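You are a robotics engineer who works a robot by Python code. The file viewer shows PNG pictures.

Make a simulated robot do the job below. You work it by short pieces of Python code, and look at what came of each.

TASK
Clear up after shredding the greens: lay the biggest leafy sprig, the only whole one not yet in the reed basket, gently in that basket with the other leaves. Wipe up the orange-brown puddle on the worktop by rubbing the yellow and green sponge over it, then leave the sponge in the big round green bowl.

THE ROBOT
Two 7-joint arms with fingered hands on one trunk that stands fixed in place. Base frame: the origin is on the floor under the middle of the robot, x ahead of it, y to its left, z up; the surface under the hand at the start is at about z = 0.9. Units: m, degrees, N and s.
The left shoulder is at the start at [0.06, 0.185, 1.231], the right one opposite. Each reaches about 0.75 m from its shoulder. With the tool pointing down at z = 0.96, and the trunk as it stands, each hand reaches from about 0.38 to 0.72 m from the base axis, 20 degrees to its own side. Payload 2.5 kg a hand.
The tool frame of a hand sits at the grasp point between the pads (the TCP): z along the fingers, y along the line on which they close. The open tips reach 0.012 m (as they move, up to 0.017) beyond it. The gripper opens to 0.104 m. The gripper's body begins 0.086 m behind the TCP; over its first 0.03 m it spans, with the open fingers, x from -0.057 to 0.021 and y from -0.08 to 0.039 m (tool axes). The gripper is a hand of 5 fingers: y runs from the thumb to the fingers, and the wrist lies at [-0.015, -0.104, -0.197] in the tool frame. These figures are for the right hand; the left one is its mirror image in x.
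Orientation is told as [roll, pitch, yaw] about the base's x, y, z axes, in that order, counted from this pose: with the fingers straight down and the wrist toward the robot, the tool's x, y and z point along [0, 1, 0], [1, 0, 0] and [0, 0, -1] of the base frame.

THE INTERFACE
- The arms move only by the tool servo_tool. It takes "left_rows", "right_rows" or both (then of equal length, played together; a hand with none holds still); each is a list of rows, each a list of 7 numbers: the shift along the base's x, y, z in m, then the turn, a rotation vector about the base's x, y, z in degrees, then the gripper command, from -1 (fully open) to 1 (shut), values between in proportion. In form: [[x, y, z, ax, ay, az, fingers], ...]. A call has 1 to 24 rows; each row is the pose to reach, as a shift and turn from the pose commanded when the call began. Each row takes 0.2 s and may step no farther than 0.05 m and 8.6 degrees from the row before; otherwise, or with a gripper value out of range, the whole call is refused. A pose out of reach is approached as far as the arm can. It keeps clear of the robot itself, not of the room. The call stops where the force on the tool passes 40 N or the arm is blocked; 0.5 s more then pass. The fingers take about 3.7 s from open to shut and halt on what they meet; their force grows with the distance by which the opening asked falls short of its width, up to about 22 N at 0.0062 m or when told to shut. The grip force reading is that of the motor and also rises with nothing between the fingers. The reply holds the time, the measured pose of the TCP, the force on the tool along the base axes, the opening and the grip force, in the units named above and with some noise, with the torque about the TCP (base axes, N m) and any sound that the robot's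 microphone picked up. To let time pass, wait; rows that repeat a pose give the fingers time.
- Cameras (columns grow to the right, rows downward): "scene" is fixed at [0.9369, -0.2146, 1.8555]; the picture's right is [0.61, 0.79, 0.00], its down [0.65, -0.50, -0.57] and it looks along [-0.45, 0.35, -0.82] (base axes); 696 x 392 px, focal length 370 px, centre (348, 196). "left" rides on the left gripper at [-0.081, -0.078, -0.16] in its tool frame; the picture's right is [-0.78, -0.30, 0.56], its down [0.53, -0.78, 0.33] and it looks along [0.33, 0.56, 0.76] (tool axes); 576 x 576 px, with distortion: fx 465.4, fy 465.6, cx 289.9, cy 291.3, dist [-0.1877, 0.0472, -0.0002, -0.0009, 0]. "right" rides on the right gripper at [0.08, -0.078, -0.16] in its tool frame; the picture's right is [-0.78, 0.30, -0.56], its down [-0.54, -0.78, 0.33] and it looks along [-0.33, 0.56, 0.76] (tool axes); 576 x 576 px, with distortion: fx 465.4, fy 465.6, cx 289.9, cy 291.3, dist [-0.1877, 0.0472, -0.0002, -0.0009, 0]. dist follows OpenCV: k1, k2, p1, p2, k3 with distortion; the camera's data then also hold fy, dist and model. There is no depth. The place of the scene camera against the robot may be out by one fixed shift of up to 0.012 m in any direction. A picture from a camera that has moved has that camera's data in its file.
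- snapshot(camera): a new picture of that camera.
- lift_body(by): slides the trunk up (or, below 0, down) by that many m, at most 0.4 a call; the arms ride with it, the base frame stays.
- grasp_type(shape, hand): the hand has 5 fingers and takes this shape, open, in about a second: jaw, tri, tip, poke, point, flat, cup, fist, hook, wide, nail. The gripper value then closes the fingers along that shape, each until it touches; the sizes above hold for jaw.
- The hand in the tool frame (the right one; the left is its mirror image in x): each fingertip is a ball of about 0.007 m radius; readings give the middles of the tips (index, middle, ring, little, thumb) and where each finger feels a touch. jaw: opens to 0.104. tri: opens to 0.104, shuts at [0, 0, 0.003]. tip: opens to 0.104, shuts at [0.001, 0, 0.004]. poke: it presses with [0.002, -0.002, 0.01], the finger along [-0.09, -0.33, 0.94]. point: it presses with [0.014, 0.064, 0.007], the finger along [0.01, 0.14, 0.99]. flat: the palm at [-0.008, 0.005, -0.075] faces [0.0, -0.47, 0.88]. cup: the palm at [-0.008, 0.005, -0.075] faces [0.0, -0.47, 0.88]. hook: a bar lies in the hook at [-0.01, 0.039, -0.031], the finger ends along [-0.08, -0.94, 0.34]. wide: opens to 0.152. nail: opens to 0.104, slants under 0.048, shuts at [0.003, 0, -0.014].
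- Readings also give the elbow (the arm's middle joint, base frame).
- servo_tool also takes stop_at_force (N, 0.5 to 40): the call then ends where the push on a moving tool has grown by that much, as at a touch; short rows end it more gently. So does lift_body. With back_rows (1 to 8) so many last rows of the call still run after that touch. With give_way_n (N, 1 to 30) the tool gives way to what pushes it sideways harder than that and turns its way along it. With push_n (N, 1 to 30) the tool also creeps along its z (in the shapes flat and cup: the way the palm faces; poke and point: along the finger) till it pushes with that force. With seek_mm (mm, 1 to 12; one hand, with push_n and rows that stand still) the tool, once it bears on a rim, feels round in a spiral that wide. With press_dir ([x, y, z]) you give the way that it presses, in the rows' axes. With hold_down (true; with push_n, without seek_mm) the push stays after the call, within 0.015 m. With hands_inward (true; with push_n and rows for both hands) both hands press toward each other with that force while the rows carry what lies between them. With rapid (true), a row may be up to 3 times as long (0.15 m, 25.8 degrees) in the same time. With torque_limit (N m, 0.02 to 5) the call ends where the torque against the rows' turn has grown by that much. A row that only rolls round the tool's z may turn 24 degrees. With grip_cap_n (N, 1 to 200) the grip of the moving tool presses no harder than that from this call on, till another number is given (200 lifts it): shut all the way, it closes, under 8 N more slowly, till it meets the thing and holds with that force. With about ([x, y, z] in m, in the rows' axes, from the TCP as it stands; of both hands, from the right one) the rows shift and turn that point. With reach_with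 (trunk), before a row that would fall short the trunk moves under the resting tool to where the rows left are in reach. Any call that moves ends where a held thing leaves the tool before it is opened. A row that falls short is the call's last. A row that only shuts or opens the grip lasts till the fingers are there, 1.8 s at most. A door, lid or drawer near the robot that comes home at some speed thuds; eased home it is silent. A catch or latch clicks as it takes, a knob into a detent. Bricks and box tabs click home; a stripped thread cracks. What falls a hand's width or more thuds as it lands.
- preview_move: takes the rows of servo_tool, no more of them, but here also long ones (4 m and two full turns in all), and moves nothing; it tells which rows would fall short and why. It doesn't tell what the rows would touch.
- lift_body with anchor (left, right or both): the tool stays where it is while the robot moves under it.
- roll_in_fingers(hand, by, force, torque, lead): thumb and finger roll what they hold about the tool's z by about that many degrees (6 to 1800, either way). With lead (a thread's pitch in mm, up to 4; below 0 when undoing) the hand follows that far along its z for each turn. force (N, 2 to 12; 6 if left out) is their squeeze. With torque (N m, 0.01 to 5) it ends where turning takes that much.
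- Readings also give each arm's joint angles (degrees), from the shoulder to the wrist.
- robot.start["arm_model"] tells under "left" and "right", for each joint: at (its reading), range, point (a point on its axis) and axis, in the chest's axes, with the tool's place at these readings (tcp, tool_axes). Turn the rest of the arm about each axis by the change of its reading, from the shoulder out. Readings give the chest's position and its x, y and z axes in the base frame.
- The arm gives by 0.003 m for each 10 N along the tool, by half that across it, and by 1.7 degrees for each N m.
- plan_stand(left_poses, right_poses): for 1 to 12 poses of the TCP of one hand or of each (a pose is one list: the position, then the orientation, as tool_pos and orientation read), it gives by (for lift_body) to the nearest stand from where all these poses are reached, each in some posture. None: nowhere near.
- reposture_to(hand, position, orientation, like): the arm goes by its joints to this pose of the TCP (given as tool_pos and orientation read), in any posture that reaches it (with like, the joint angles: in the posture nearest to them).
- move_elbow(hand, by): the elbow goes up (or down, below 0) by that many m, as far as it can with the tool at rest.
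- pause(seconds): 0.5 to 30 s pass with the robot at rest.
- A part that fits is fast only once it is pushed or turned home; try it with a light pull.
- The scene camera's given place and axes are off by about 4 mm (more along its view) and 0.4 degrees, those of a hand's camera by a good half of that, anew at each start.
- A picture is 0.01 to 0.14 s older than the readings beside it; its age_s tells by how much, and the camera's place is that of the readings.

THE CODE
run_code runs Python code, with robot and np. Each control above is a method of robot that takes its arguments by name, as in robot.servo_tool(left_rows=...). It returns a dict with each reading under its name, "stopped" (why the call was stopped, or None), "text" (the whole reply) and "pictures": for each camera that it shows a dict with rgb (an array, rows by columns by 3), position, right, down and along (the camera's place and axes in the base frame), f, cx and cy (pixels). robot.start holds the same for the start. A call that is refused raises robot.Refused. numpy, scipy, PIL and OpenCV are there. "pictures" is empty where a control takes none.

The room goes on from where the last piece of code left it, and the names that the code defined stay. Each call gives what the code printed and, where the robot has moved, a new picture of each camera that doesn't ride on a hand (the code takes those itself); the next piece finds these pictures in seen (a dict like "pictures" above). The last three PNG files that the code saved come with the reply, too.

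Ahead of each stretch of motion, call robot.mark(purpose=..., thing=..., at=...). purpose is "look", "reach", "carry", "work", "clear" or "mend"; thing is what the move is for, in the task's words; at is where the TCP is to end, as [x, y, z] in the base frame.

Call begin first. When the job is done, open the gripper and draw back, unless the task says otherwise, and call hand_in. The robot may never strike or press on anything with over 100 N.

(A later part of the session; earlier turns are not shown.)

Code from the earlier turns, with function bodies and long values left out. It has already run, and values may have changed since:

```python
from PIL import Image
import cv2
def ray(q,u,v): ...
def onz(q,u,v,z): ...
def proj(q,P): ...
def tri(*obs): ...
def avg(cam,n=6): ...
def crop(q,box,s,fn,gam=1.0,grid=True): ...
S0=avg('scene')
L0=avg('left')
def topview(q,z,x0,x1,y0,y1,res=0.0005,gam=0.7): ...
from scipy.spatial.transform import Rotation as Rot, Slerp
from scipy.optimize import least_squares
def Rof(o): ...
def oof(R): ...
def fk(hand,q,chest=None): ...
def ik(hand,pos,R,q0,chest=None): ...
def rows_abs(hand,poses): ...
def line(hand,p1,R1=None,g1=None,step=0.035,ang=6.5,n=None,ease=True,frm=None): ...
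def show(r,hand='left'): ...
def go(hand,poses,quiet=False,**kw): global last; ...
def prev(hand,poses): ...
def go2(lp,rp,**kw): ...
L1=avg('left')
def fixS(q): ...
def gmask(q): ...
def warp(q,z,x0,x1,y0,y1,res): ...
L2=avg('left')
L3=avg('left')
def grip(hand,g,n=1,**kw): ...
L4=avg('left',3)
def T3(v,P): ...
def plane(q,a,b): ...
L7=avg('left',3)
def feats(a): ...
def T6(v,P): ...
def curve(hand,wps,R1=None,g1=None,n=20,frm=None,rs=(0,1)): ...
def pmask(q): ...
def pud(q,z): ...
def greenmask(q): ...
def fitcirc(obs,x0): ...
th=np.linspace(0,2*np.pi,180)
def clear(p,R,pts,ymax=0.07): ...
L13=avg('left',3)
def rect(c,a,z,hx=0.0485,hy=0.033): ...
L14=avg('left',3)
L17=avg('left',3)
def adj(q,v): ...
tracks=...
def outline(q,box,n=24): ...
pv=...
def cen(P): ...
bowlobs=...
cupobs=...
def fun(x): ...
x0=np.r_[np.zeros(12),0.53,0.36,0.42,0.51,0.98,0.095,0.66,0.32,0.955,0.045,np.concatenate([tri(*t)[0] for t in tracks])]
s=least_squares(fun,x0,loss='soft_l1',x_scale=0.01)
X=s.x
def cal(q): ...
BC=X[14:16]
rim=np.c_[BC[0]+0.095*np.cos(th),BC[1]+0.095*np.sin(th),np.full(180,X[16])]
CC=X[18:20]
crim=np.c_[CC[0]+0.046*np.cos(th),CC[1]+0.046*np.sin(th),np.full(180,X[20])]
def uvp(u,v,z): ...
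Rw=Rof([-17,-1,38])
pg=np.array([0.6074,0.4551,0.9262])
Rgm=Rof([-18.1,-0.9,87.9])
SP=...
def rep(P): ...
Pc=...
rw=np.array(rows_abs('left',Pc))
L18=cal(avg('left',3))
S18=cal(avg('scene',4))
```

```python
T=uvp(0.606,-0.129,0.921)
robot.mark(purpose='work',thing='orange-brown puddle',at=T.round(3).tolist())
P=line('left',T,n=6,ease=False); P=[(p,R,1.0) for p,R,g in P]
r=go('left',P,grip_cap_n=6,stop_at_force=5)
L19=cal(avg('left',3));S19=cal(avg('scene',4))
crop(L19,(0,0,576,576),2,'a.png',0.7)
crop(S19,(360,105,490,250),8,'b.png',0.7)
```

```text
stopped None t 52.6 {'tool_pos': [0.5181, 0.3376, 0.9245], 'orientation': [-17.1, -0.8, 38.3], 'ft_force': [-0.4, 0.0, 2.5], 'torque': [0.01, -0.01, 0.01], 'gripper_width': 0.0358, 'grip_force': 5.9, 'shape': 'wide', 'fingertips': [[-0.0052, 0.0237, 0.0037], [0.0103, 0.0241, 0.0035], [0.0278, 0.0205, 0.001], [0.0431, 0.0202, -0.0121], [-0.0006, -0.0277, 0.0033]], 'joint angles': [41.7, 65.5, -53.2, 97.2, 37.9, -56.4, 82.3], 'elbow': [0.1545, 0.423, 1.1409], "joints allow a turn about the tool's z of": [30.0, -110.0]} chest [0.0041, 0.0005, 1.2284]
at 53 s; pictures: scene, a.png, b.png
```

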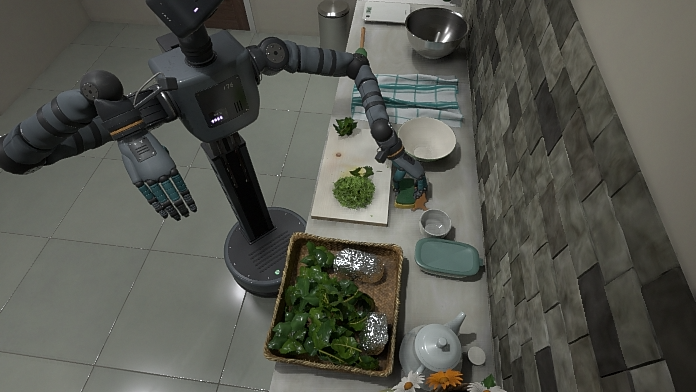

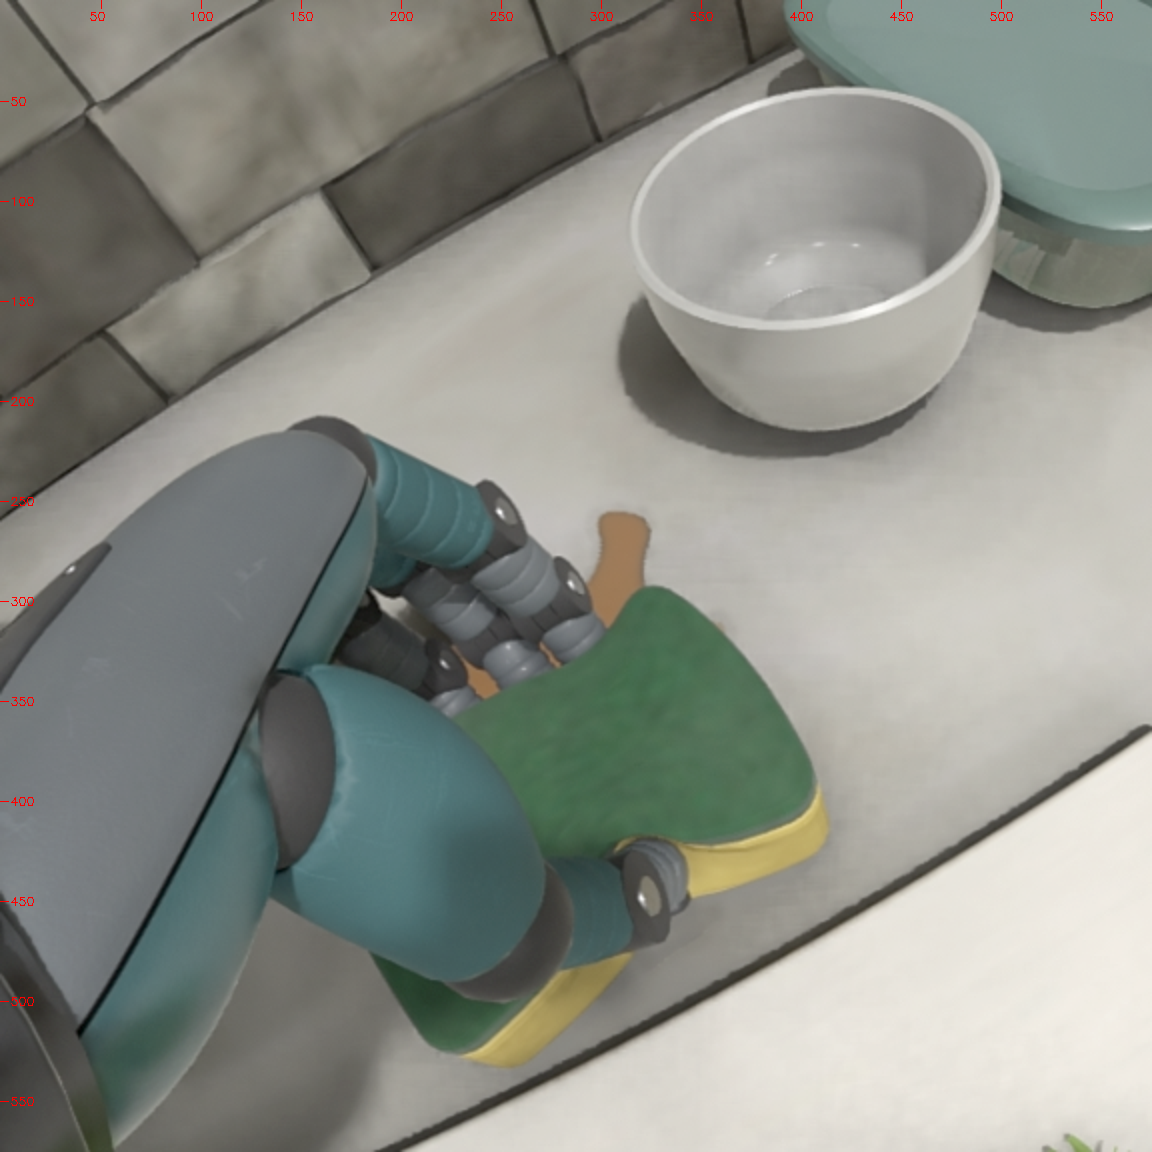

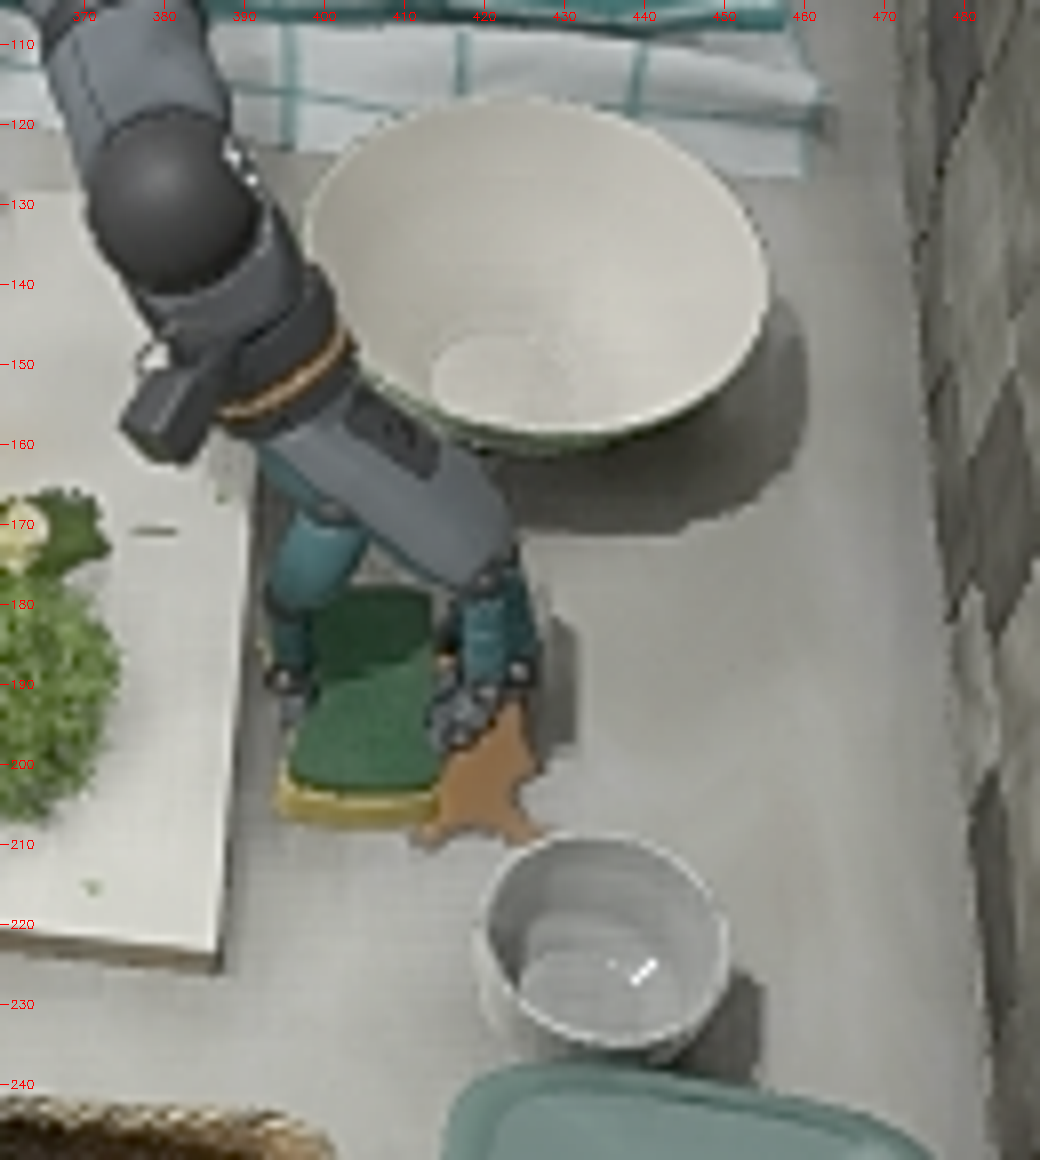

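```python
zw=0.9195
robot.mark(purpose='work',thing='orange-brown puddle',at=uvp(0.685,-0.133,zw).round(3).tolist())
P=curve('left',[uvp(0.618,-0.132,zw),uvp(0.65,-0.133,zw),uvp(0.685,-0.133,zw)],n=14)
r=go('left',P)
L20=cal(avg('left',3));S20=cal(avg('scene',4))
crop(L20,(0,0,576,576),2,'a.png',0.7)
crop(S20,(360,105,490,250),8,'b.png',0.7)
```

```text
stopped None t 55.8 {'tool_pos': [0.5779, 0.3902, 0.9216], 'orientation': [-16.9, -0.8, 38.2], 'ft_force': [-0.7, -1.2, 3.8], 'torque': [-0.03, 0.02, 0.0], 'gripper_width': 0.0358, 'grip_force': 5.9, 'shape': 'wide', 'fingertips': [[-0.0052, 0.0237, 0.0037], [0.0103, 0.0241, 0.0035], [0.0284, 0.0194, 0.0013], [0.0431, 0.0202, -0.0121], [-0.0006, -0.0277, 0.0033]], 'joint angles': [51.2, 56.6, -54.9, 71.0, 47.7, -48.9, 62.3], 'elbow': [0.194, 0.399, 1.1371], "joints allow a turn about the tool's z of": [20.0, -70.0]} chest [0.0042, 0.0004, 1.2288]
at 56 s; pictures: scene, a.png, b.png
```

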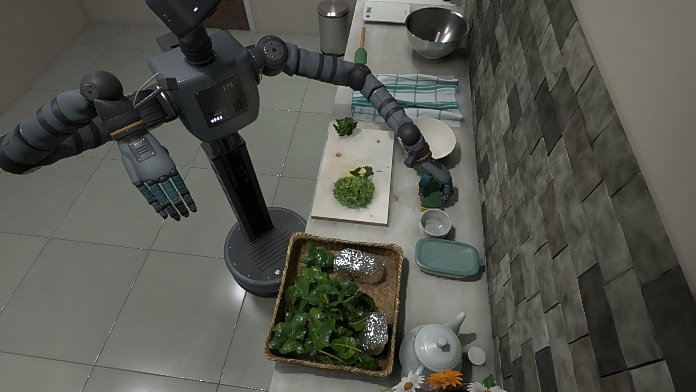

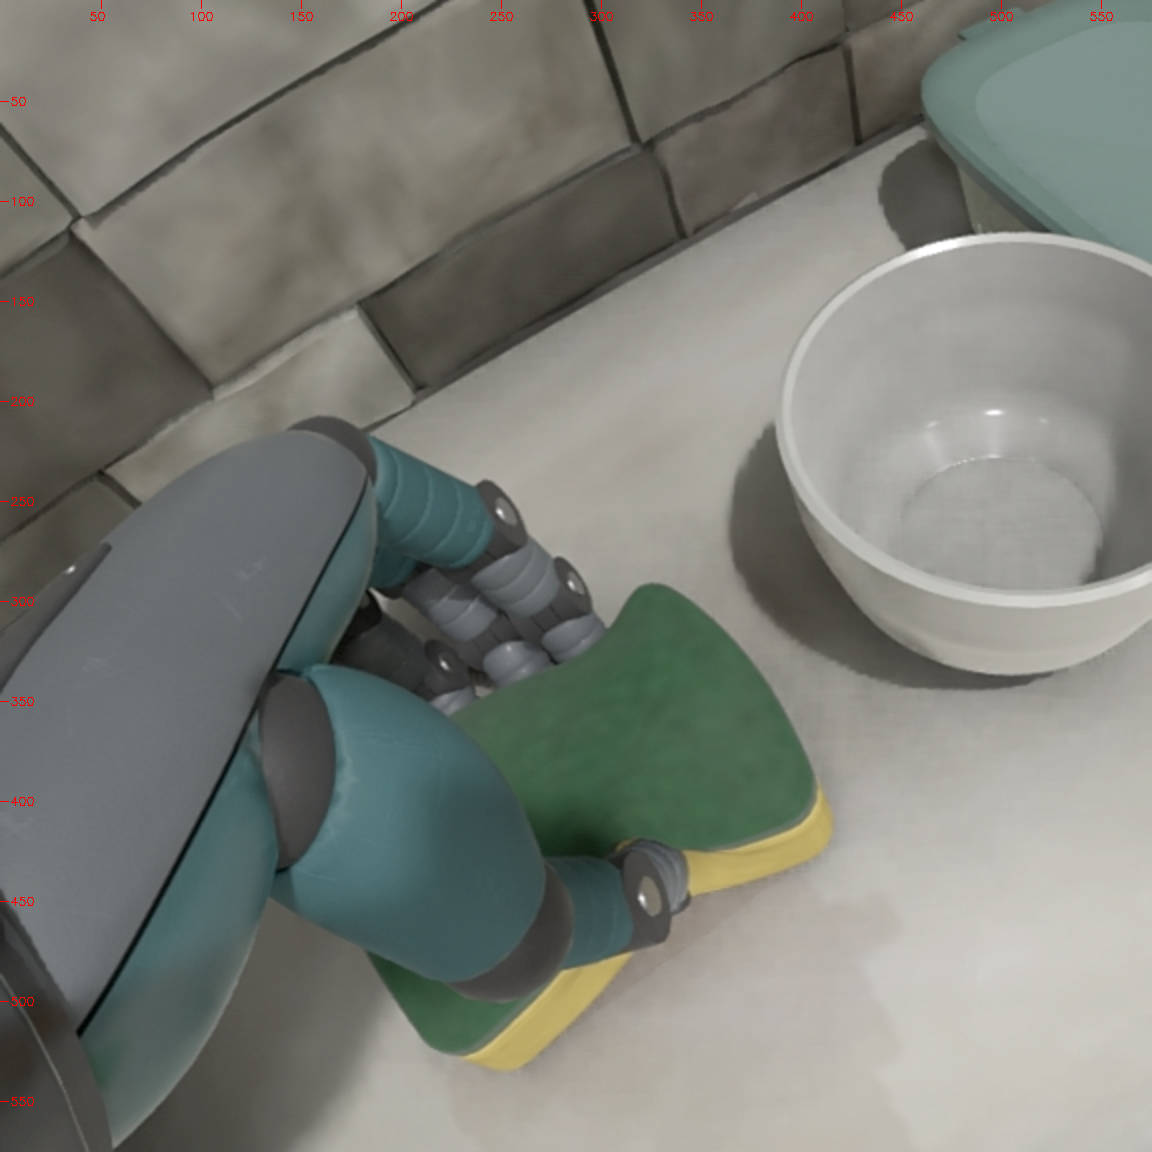

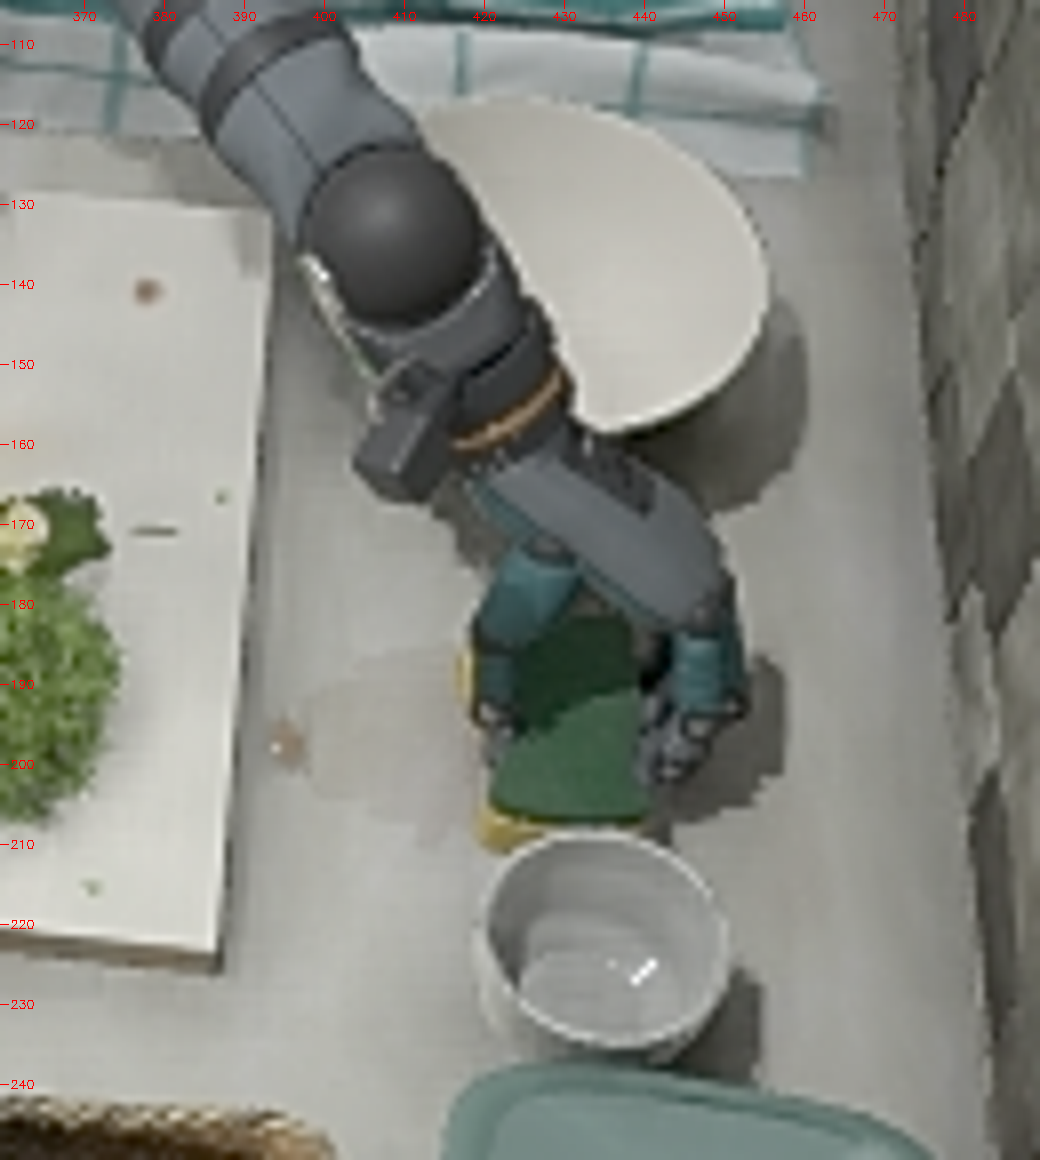

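```python
def touv(P): return np.array([(P[0]+P[1])/2**.5,(P[1]-P[0])/2**.5]).round(4)
print('spot',[touv(onz(S20,*uv,0.901)) for uv in [(393,197.5),(397.7,197.5),(395.5,194.5),(395.5,200)]])
print('board edge top',[touv(onz(L19,*uv,0.922)) for uv in [(572,365),(400,474),(205,573)]],'bottom',[touv(onz(L19,*uv,0.901)) for uv in [(570,362),(400,468),(193,573)]])
print('sponge bottom edge rel TCP',[touv(onz(L20,*uv,0.903)-np.array([0.5779,0.3902,0])) for uv in [(414,422),(380,438),(347,447),(313,480),(285,512),(257,534)]])
Pr=curve('left',[uvp(0.66,-0.128,zw),uvp(0.62,-0.123,zw),uvp(0.602,-0.124,zw),uvp(0.600,-0.14,zw),uvp(0.600,-0.163,zw)],n=20)
rep(Pr)
```

```text
spot [array([ 0.5699, -0.1266]), array([ 0.5847, -0.1247]), array([ 0.5771, -0.114 ]), array([ 0.5783, -0.1352])]
board edge top [array([ 0.5555, -0.2215]), array([ 0.5547, -0.1431]), array([ 0.5551, -0.0572])] bottom [array([ 0.5607, -0.2304]), array([ 0.5604, -0.1441]), array([ 0.5609, -0.0414])]
sponge bottom edge rel TCP [array([-0.033 , -0.0314]), array([-0.0317, -0.0156]), array([-0.028 , -0.0015]), array([-0.0335,  0.0179]), array([-0.04  ,  0.0346]), array([-0.0429,  0.0497])]
[0.576 0.389 0.92 ] bowl 0.016 cup 0.041 sp-cup 0.026 sp-board 0.089 v -0.167 -0.073
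[0.573 0.387 0.92 ] bowl 0.016 cup 0.042 sp-cup 0.028 sp-board 0.085 v -0.166 -0.072
[0.569 0.384 0.92 ] bowl 0.016 cup 0.042 sp-cup 0.029 sp-board 0.08 v -0.165 -0.071
[0.564 0.381 0.92 ] bowl 0.015 cup 0.042 sp-cup 0.031 sp-board 0.075 v -0.164 -0.07
[0.559 0.377 0.92 ] bowl 0.015 cup 0.043 sp-cup 0.033 sp-board 0.069 v -0.163 -0.069
[0.553 0.373 0.92 ] bowl 0.015 cup 0.043 sp-cup 0.034 sp-board 0.062 v -0.162 -0.068
[0.547 0.369 0.92 ] bowl 0.014 cup 0.043 sp-cup 0.037 sp-board 0.054 v -0.161 -0.067
[0.541 0.364 0.92 ] bowl 0.014 cup 0.044 sp-cup 0.039 sp-board 0.047 v -0.16 -0.065
[0.535 0.36  0.92 ] bowl 0.014 cup 0.045 sp-cup 0.042 sp-board 0.039 v -0.159 -0.064
[0.529 0.354 0.92 ] bowl 0.015 cup 0.046 sp-cup 0.045 sp-board 0.031 v -0.158 -0.064
[0.522 0.349 0.92 ] bowl 0.015 cup 0.048 sp-cup 0.049 sp-board 0.022 v -0.158 -0.063
[0.516 0.343 0.92 ] bowl 0.016 cup 0.051 sp-cup 0.053 sp-board 0.013 v -0.157 -0.063
[0.514 0.337 0.92 ] bowl 0.019 cup 0.05 sp-cup 0.054 sp-board 0.008 v -0.16 -0.066
[0.518 0.331 0.92 ] bowl 0.026 cup 0.045 sp-cup 0.049 sp-board 0.006 v -0.167 -0.073
[0.523 0.325 0.92 ] bowl 0.033 cup 0.038 sp-cup 0.043 sp-board 0.006 v -0.175 -0.08
[0.527 0.321 0.92 ] bowl 0.039 cup 0.033 sp-cup 0.038 sp-board 0.006 v -0.181 -0.087
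[0.531 0.317 0.92 ] bowl 0.045 cup 0.028 sp-cup 0.034 sp-board 0.006 v -0.187 -0.092
[0.535 0.313 0.92 ] bowl 0.049 cup 0.024 sp-cup 0.031 sp-board 0.006 v -0.191 -0.097
[0.537 0.311 0.92 ] bowl 0.053 cup 0.021 sp-cup 0.028 sp-board 0.006 v -0.195 -0.101
[0.54  0.309 0.92 ] bowl 0.055 cup 0.019 sp-cup 0.027 sp-board 0.006 v -0.198 -0.104
at 56 s; pictures: none, as the robot has not moved
```

```python
robot.mark(purpose='work',thing='orange-brown puddle',at=uvp(0.6015,-0.167,zw).round(3).tolist())
Pr=curve('left',[uvp(0.66,-0.128,zw),uvp(0.62,-0.123,zw),uvp(0.604,-0.125,zw),uvp(0.6015,-0.14,zw),uvp(0.6015,-0.167,zw)],n=22)
r=go('left',Pr)
L21=cal(avg('left',3));S21=cal(avg('scene',4))
crop(S21,(360,105,490,250),8,'a.png',0.7)
crop(L21,(0,0,576,576),2,'b.png',0.7)
```

```text
stopped None t 60.5 {'tool_pos': [0.5432, 0.3082, 0.9233], 'orientation': [-16.8, -1.0, 38.3], 'ft_force': [-0.7, 1.3, 2.8], 'torque': [0.03, 0.02, 0.03], 'gripper_width': 0.0356, 'grip_force': 6.5, 'shape': 'wide', 'fingertips': [[-0.0052, 0.0237, 0.0037], [0.0103, 0.0241, 0.0035], [0.0284, 0.0194, 0.0013], [0.0431, 0.0202, -0.0121], [-0.0009, -0.0263, 0.0027]], 'joint angles': [44.9, 57.8, -54.1, 93.7, 34.3, -60.9, 82.5], 'elbow': [0.178, 0.4026, 1.1255], "joints allow a turn about the tool's z of": [40.0, -100.0]} chest [0.004, 0.0007, 1.2288]
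at 60 s; pictures: scene, a.png, b.png
```

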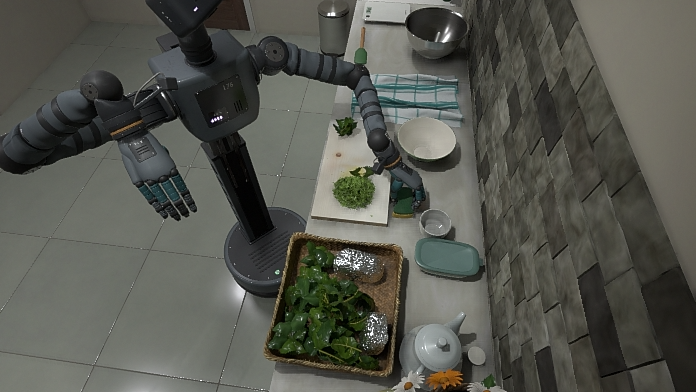

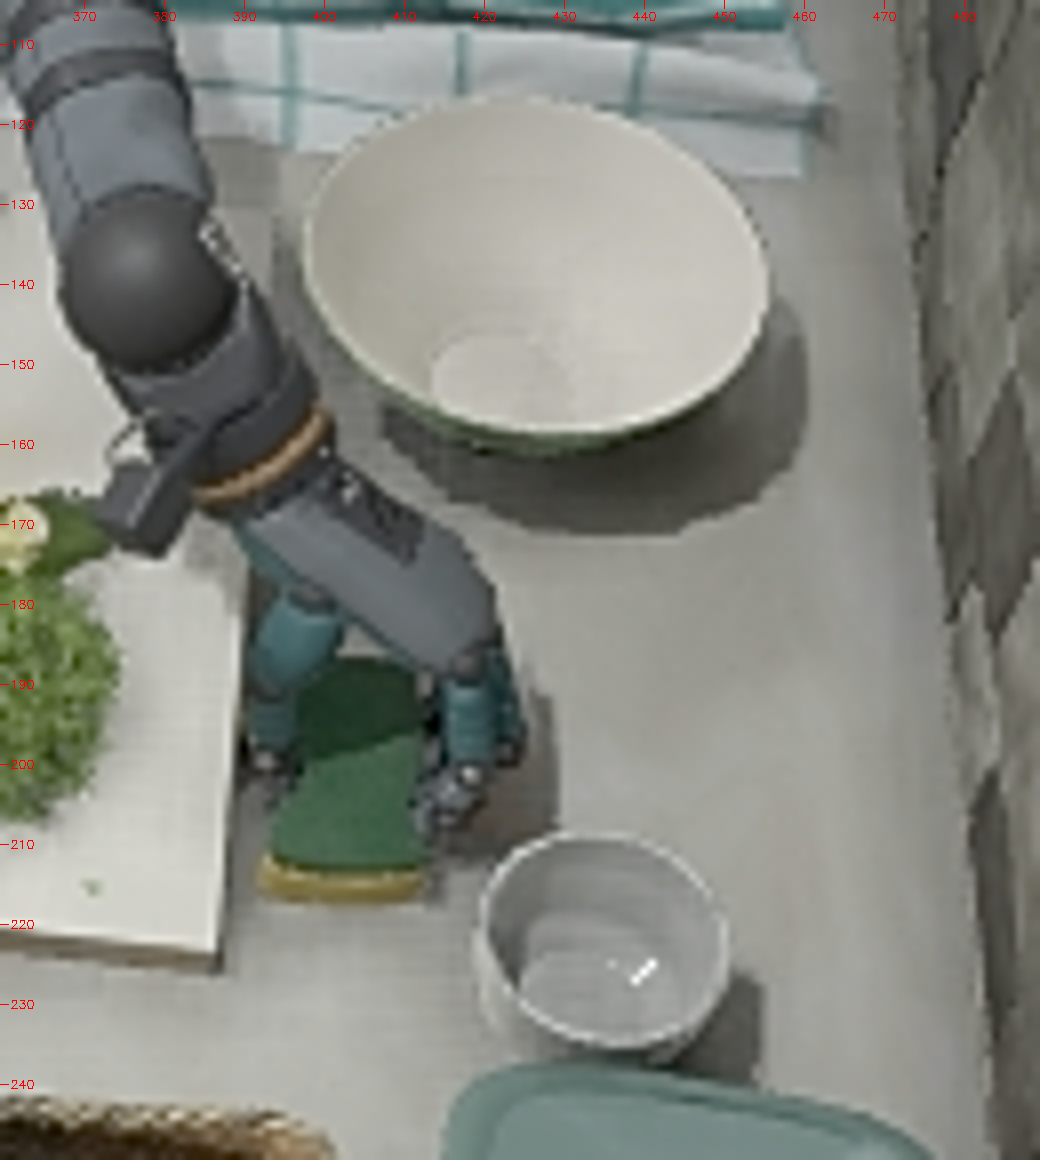

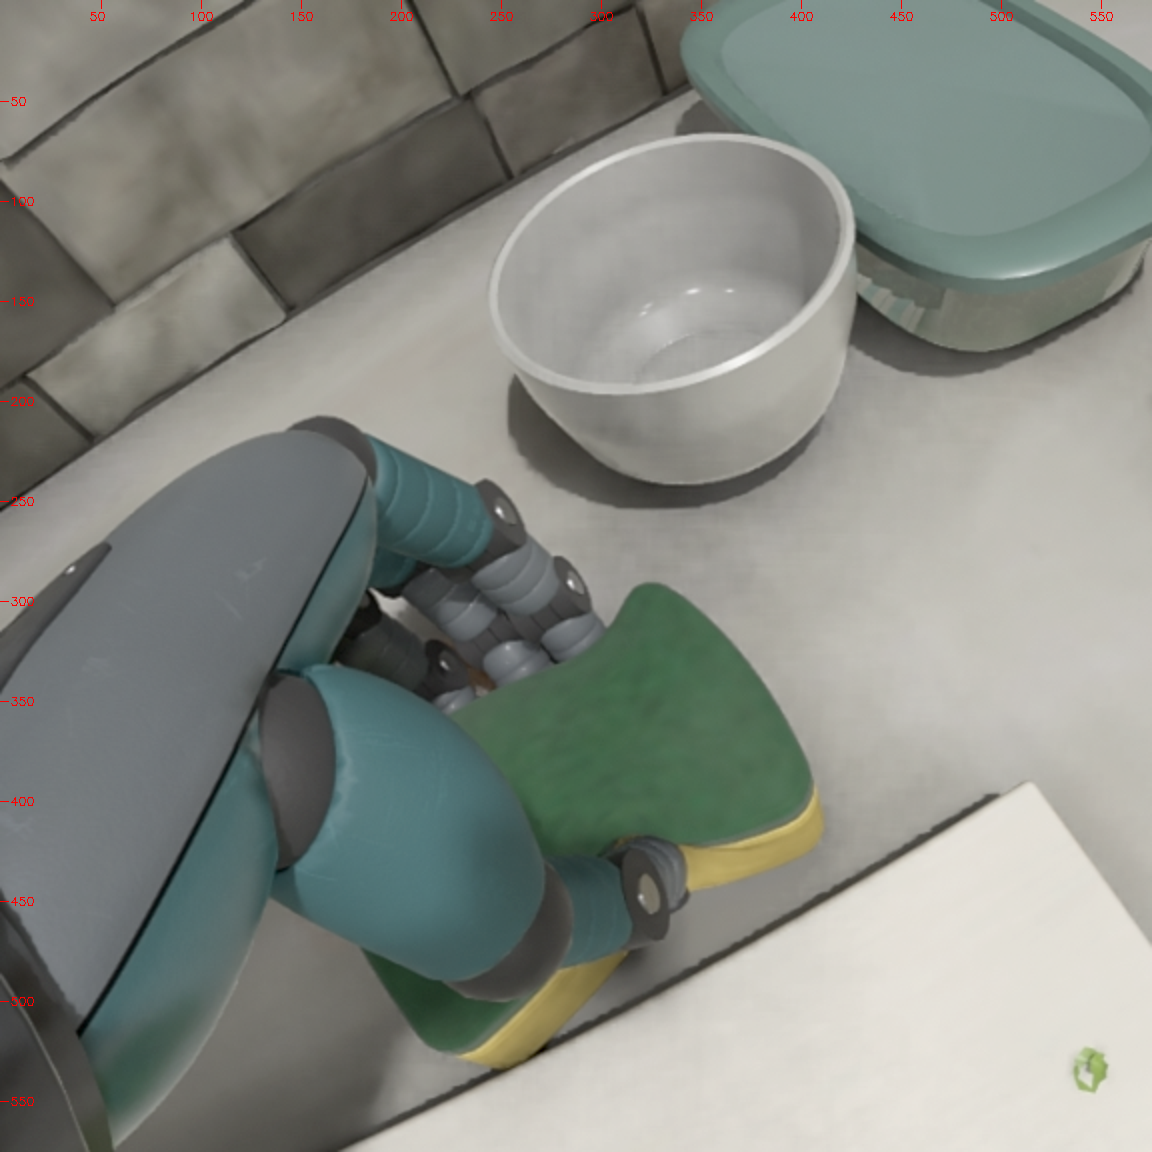

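```python
Po=curve('left',[uvp(0.622,-0.153,zw-0.0005),uvp(0.655,-0.139,zw-0.0005),uvp(0.69,-0.134,zw),uvp(0.72,-0.132,zw)],n=20)
rep(Po[::3]+Po[-1:])
robot.mark(purpose='work',thing='orange-brown puddle',at=Po[-1][0].round(3).tolist())
r=go('left',Po)
L22=cal(avg('left',4));S22=cal(avg('scene',8))
crop(S22,(360,105,490,250),8,'a.png',0.7)
crop(L22,(0,0,576,576),2,'b.png',0.7)
def tint(q,box,s,fn,k=12):
    a=q['rgb'].astype(float); t=(a[...,0]-a[...,2])/(a.sum(2)/3+5)
    t=t[box[1]:box[3],box[0]:box[2]]; t=np.clip(128+(t-np.median(t))*k*128,0,255).astype(np.uint8)
    Image.fromarray(t).resize((t.shape[1]*s,t.shape[0]*s),Image.BICUBIC).save(fn)
tint(S22,(360,105,490,250),8,'c.png')
```

```text
[0.544 0.31  0.919] bowl 0.057 cup 0.015 sp-cup 0.022 sp-board 0.01 v -0.2 -0.106
[0.546 0.324 0.919] bowl 0.048 cup 0.017 sp-cup 0.02 sp-board 0.022 v -0.192 -0.098
[0.552 0.345 0.919] bowl 0.036 cup 0.023 sp-cup 0.019 sp-board 0.041 v -0.182 -0.087
[0.563 0.367 0.919] bowl 0.025 cup 0.033 sp-cup 0.023 sp-board 0.064 v -0.173 -0.079
[0.577 0.387 0.919] bowl 0.019 cup 0.039 sp-cup 0.024 sp-board 0.088 v -0.17 -0.075
[0.591 0.403 0.92 ] bowl 0.014 cup 0.043 sp-cup 0.024 sp-board 0.109 v -0.168 -0.074
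[0.601 0.414 0.92 ] bowl 0.012 cup 0.047 sp-cup 0.023 sp-board 0.124 v -0.167 -0.073
[0.602 0.416 0.92 ] bowl 0.012 cup 0.048 sp-cup 0.023 sp-board 0.126 v -0.167 -0.073
stopped None t 64.9 {'tool_pos': [0.6029, 0.416, 0.9221], 'orientation': [-17.0, -0.8, 38.2], 'ft_force': [-0.9, -1.1, 3.2], 'torque': [-0.02, -0.02, 0.0], 'gripper_width': 0.0356, 'grip_force': 6.3, 'shape': 'wide', 'fingertips': [[-0.0052, 0.0237, 0.0037], [0.0103, 0.0241, 0.0035], [0.0284, 0.0194, 0.0013], [0.0431, 0.0202, -0.0121], [-0.0009, -0.0263, 0.0027]], 'joint angles': [56.1, 51.1, -54.5, 56.2, 53.3, -46.0, 50.2], 'elbow': [0.2205, 0.3819, 1.1371], "joints allow a turn about the tool's z of": [20.0, -50.0]} chest [0.0046, -0.0003, 1.2278]
at 65 s; pictures: scene, a.png, b.png, c.png
```

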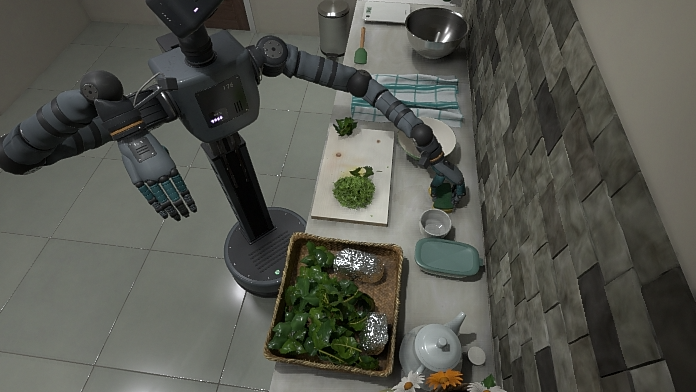

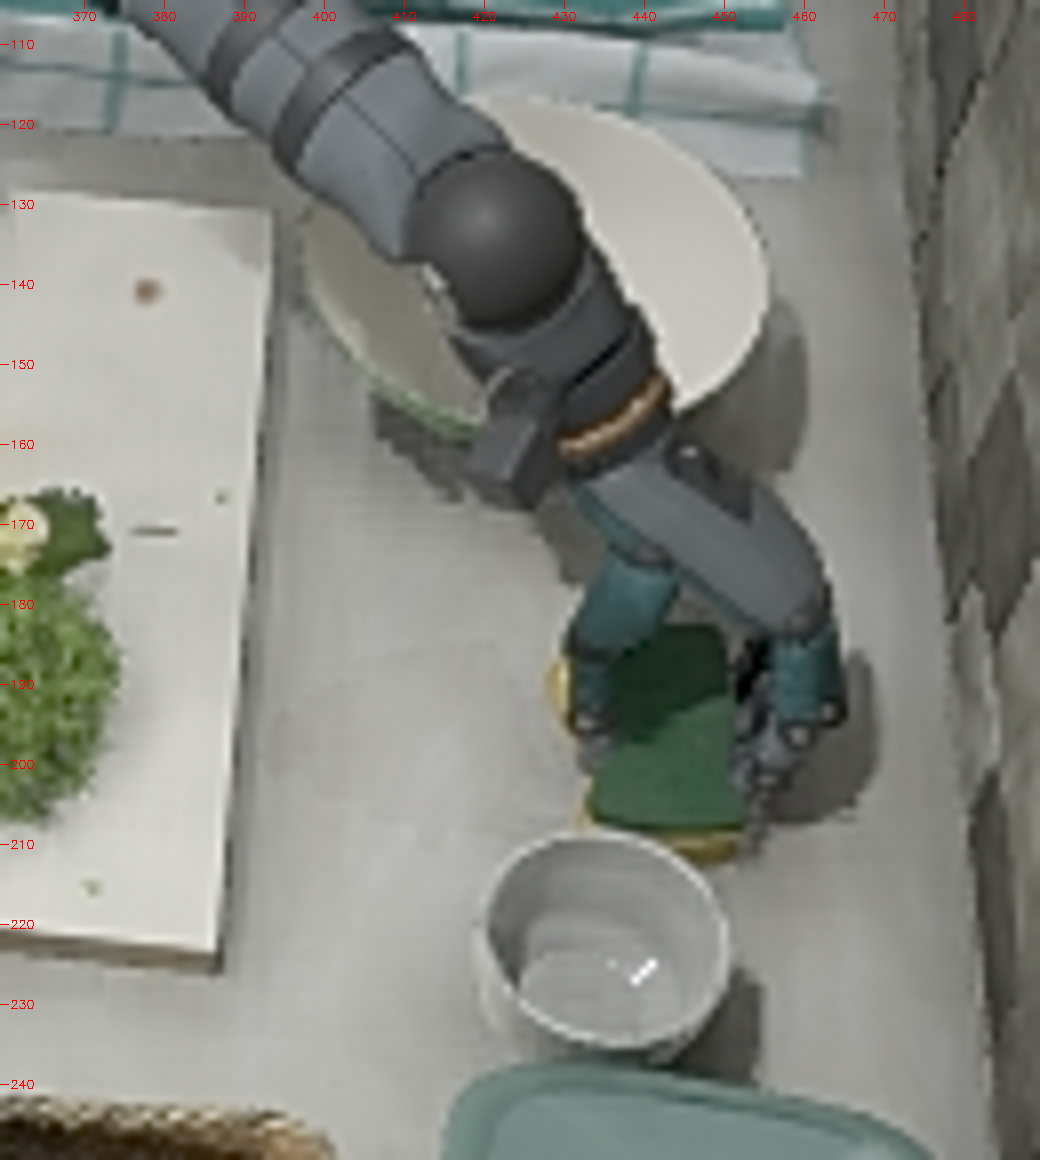

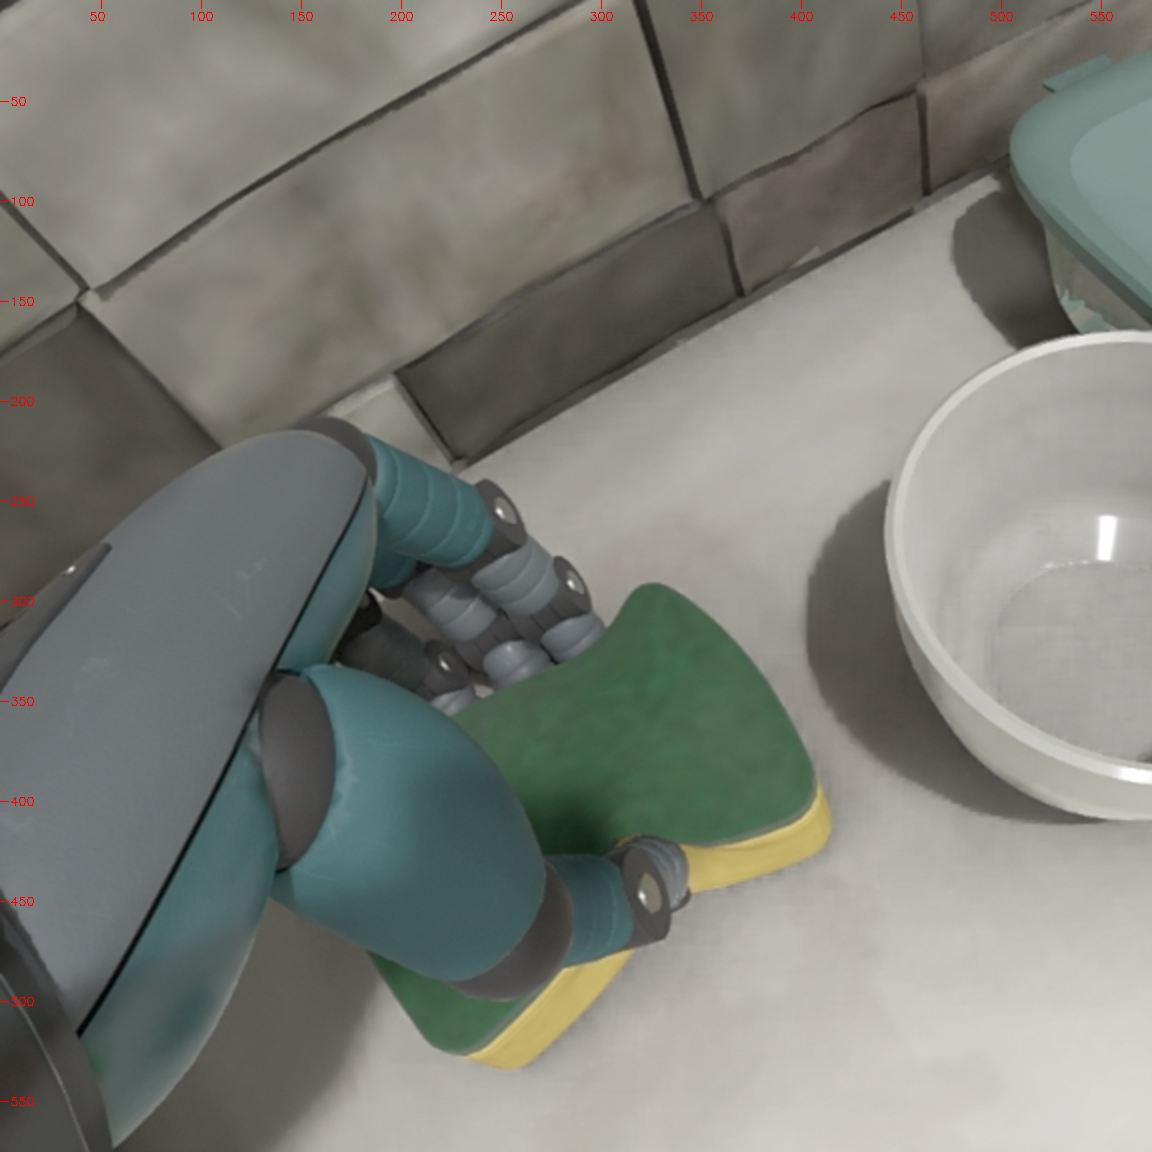

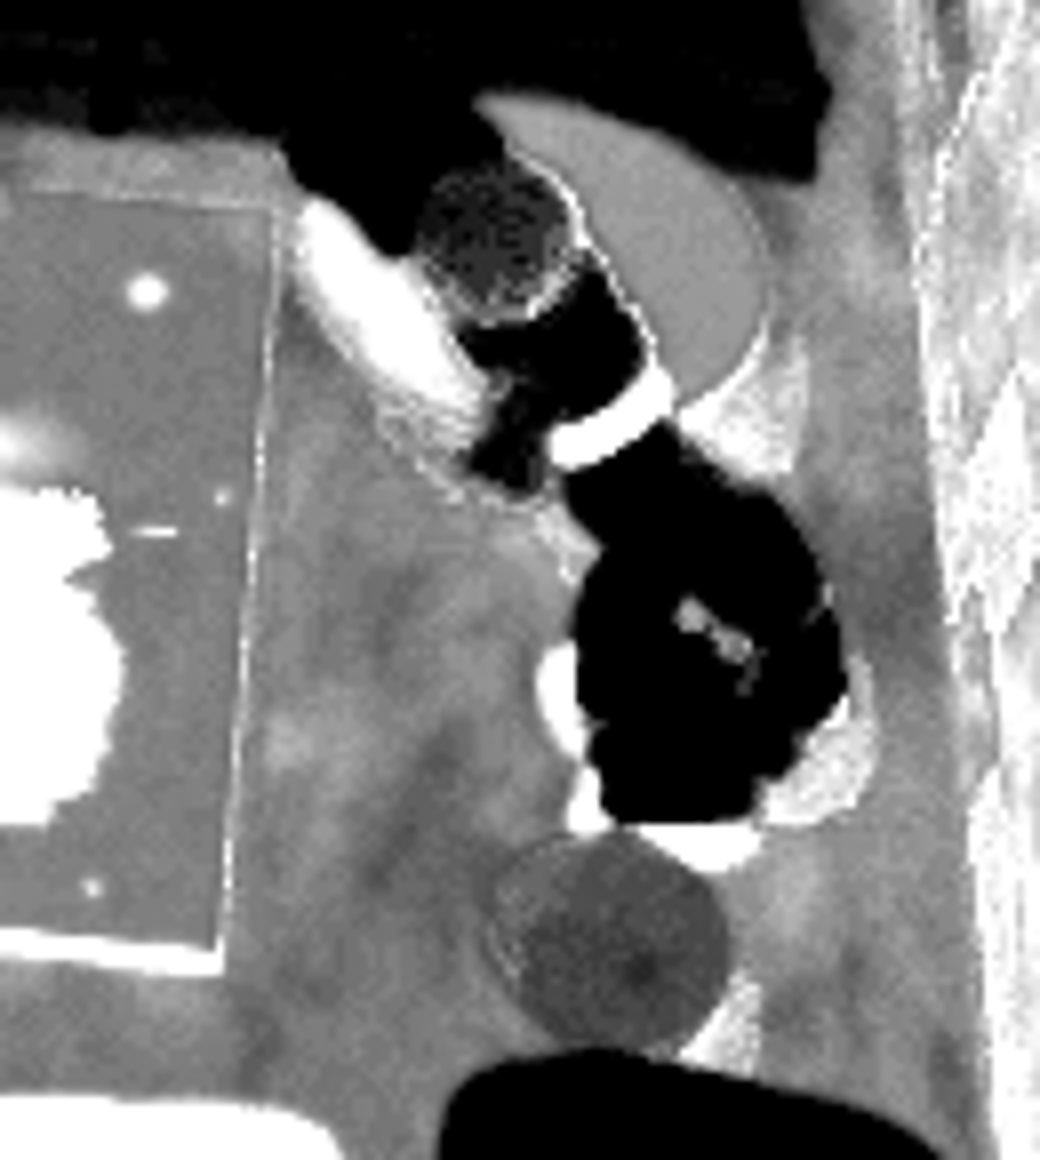

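```python
def stretch(q,box,s,k=6):
    a=q['rgb'].astype(float)[box[1]:box[3],box[0]:box[2]]; m=np.median(a.reshape(-1,3),0)
    return np.array(Image.fromarray(np.clip(128+(a-m)*k,0,255).astype(np.uint8)).resize((a.shape[1]*s,a.shape[0]*s),Image.BICUBIC))
Image.fromarray(np.hstack([stretch(q,(386,172,436,222),13) for q in (S20,S22)])).save('a.png')
for q in (S0,S20,S22):
    a=q['rgb'].astype(float); print('in',a[189:193,405:412].mean((0,1)).round(1),'out',a[180:184,400:407].mean((0,1)).round(1),'spot',a[196:200,394:397].mean((0,1)).round(1))
print('bowl floor',fitcirc([(cal(S0),[(413.3,152),(421.5,146),(430,152)]),(cal(L0),[(321.5,378),(345,353),(364.5,374),(342,399.5)])],[0.42,0.51,0.91,0.03]))
crop(cal(L0),(235,275,405,460),6,'b.png',1.6)
crop(cal(L1),(130,280,330,500),5,'c.png',1.0)
```

```text
in [115.4  91.   65. ] out [146.6 147.4 139.5] spot [137.7 137.7 128.4]
in [141.3 139.7 130.9] out [144.9 145.5 138.4] spot [114.8 104.   88.1]
in [149.  149.  141.7] out [143.2 144.1 136.8] spot [128.  126.6 117.4]
bowl floor (array([0.4188, 0.51  , 0.9134, 0.0302]), np.float64(0.0032))
at 65 s; pictures: a.png, b.png, c.png
```

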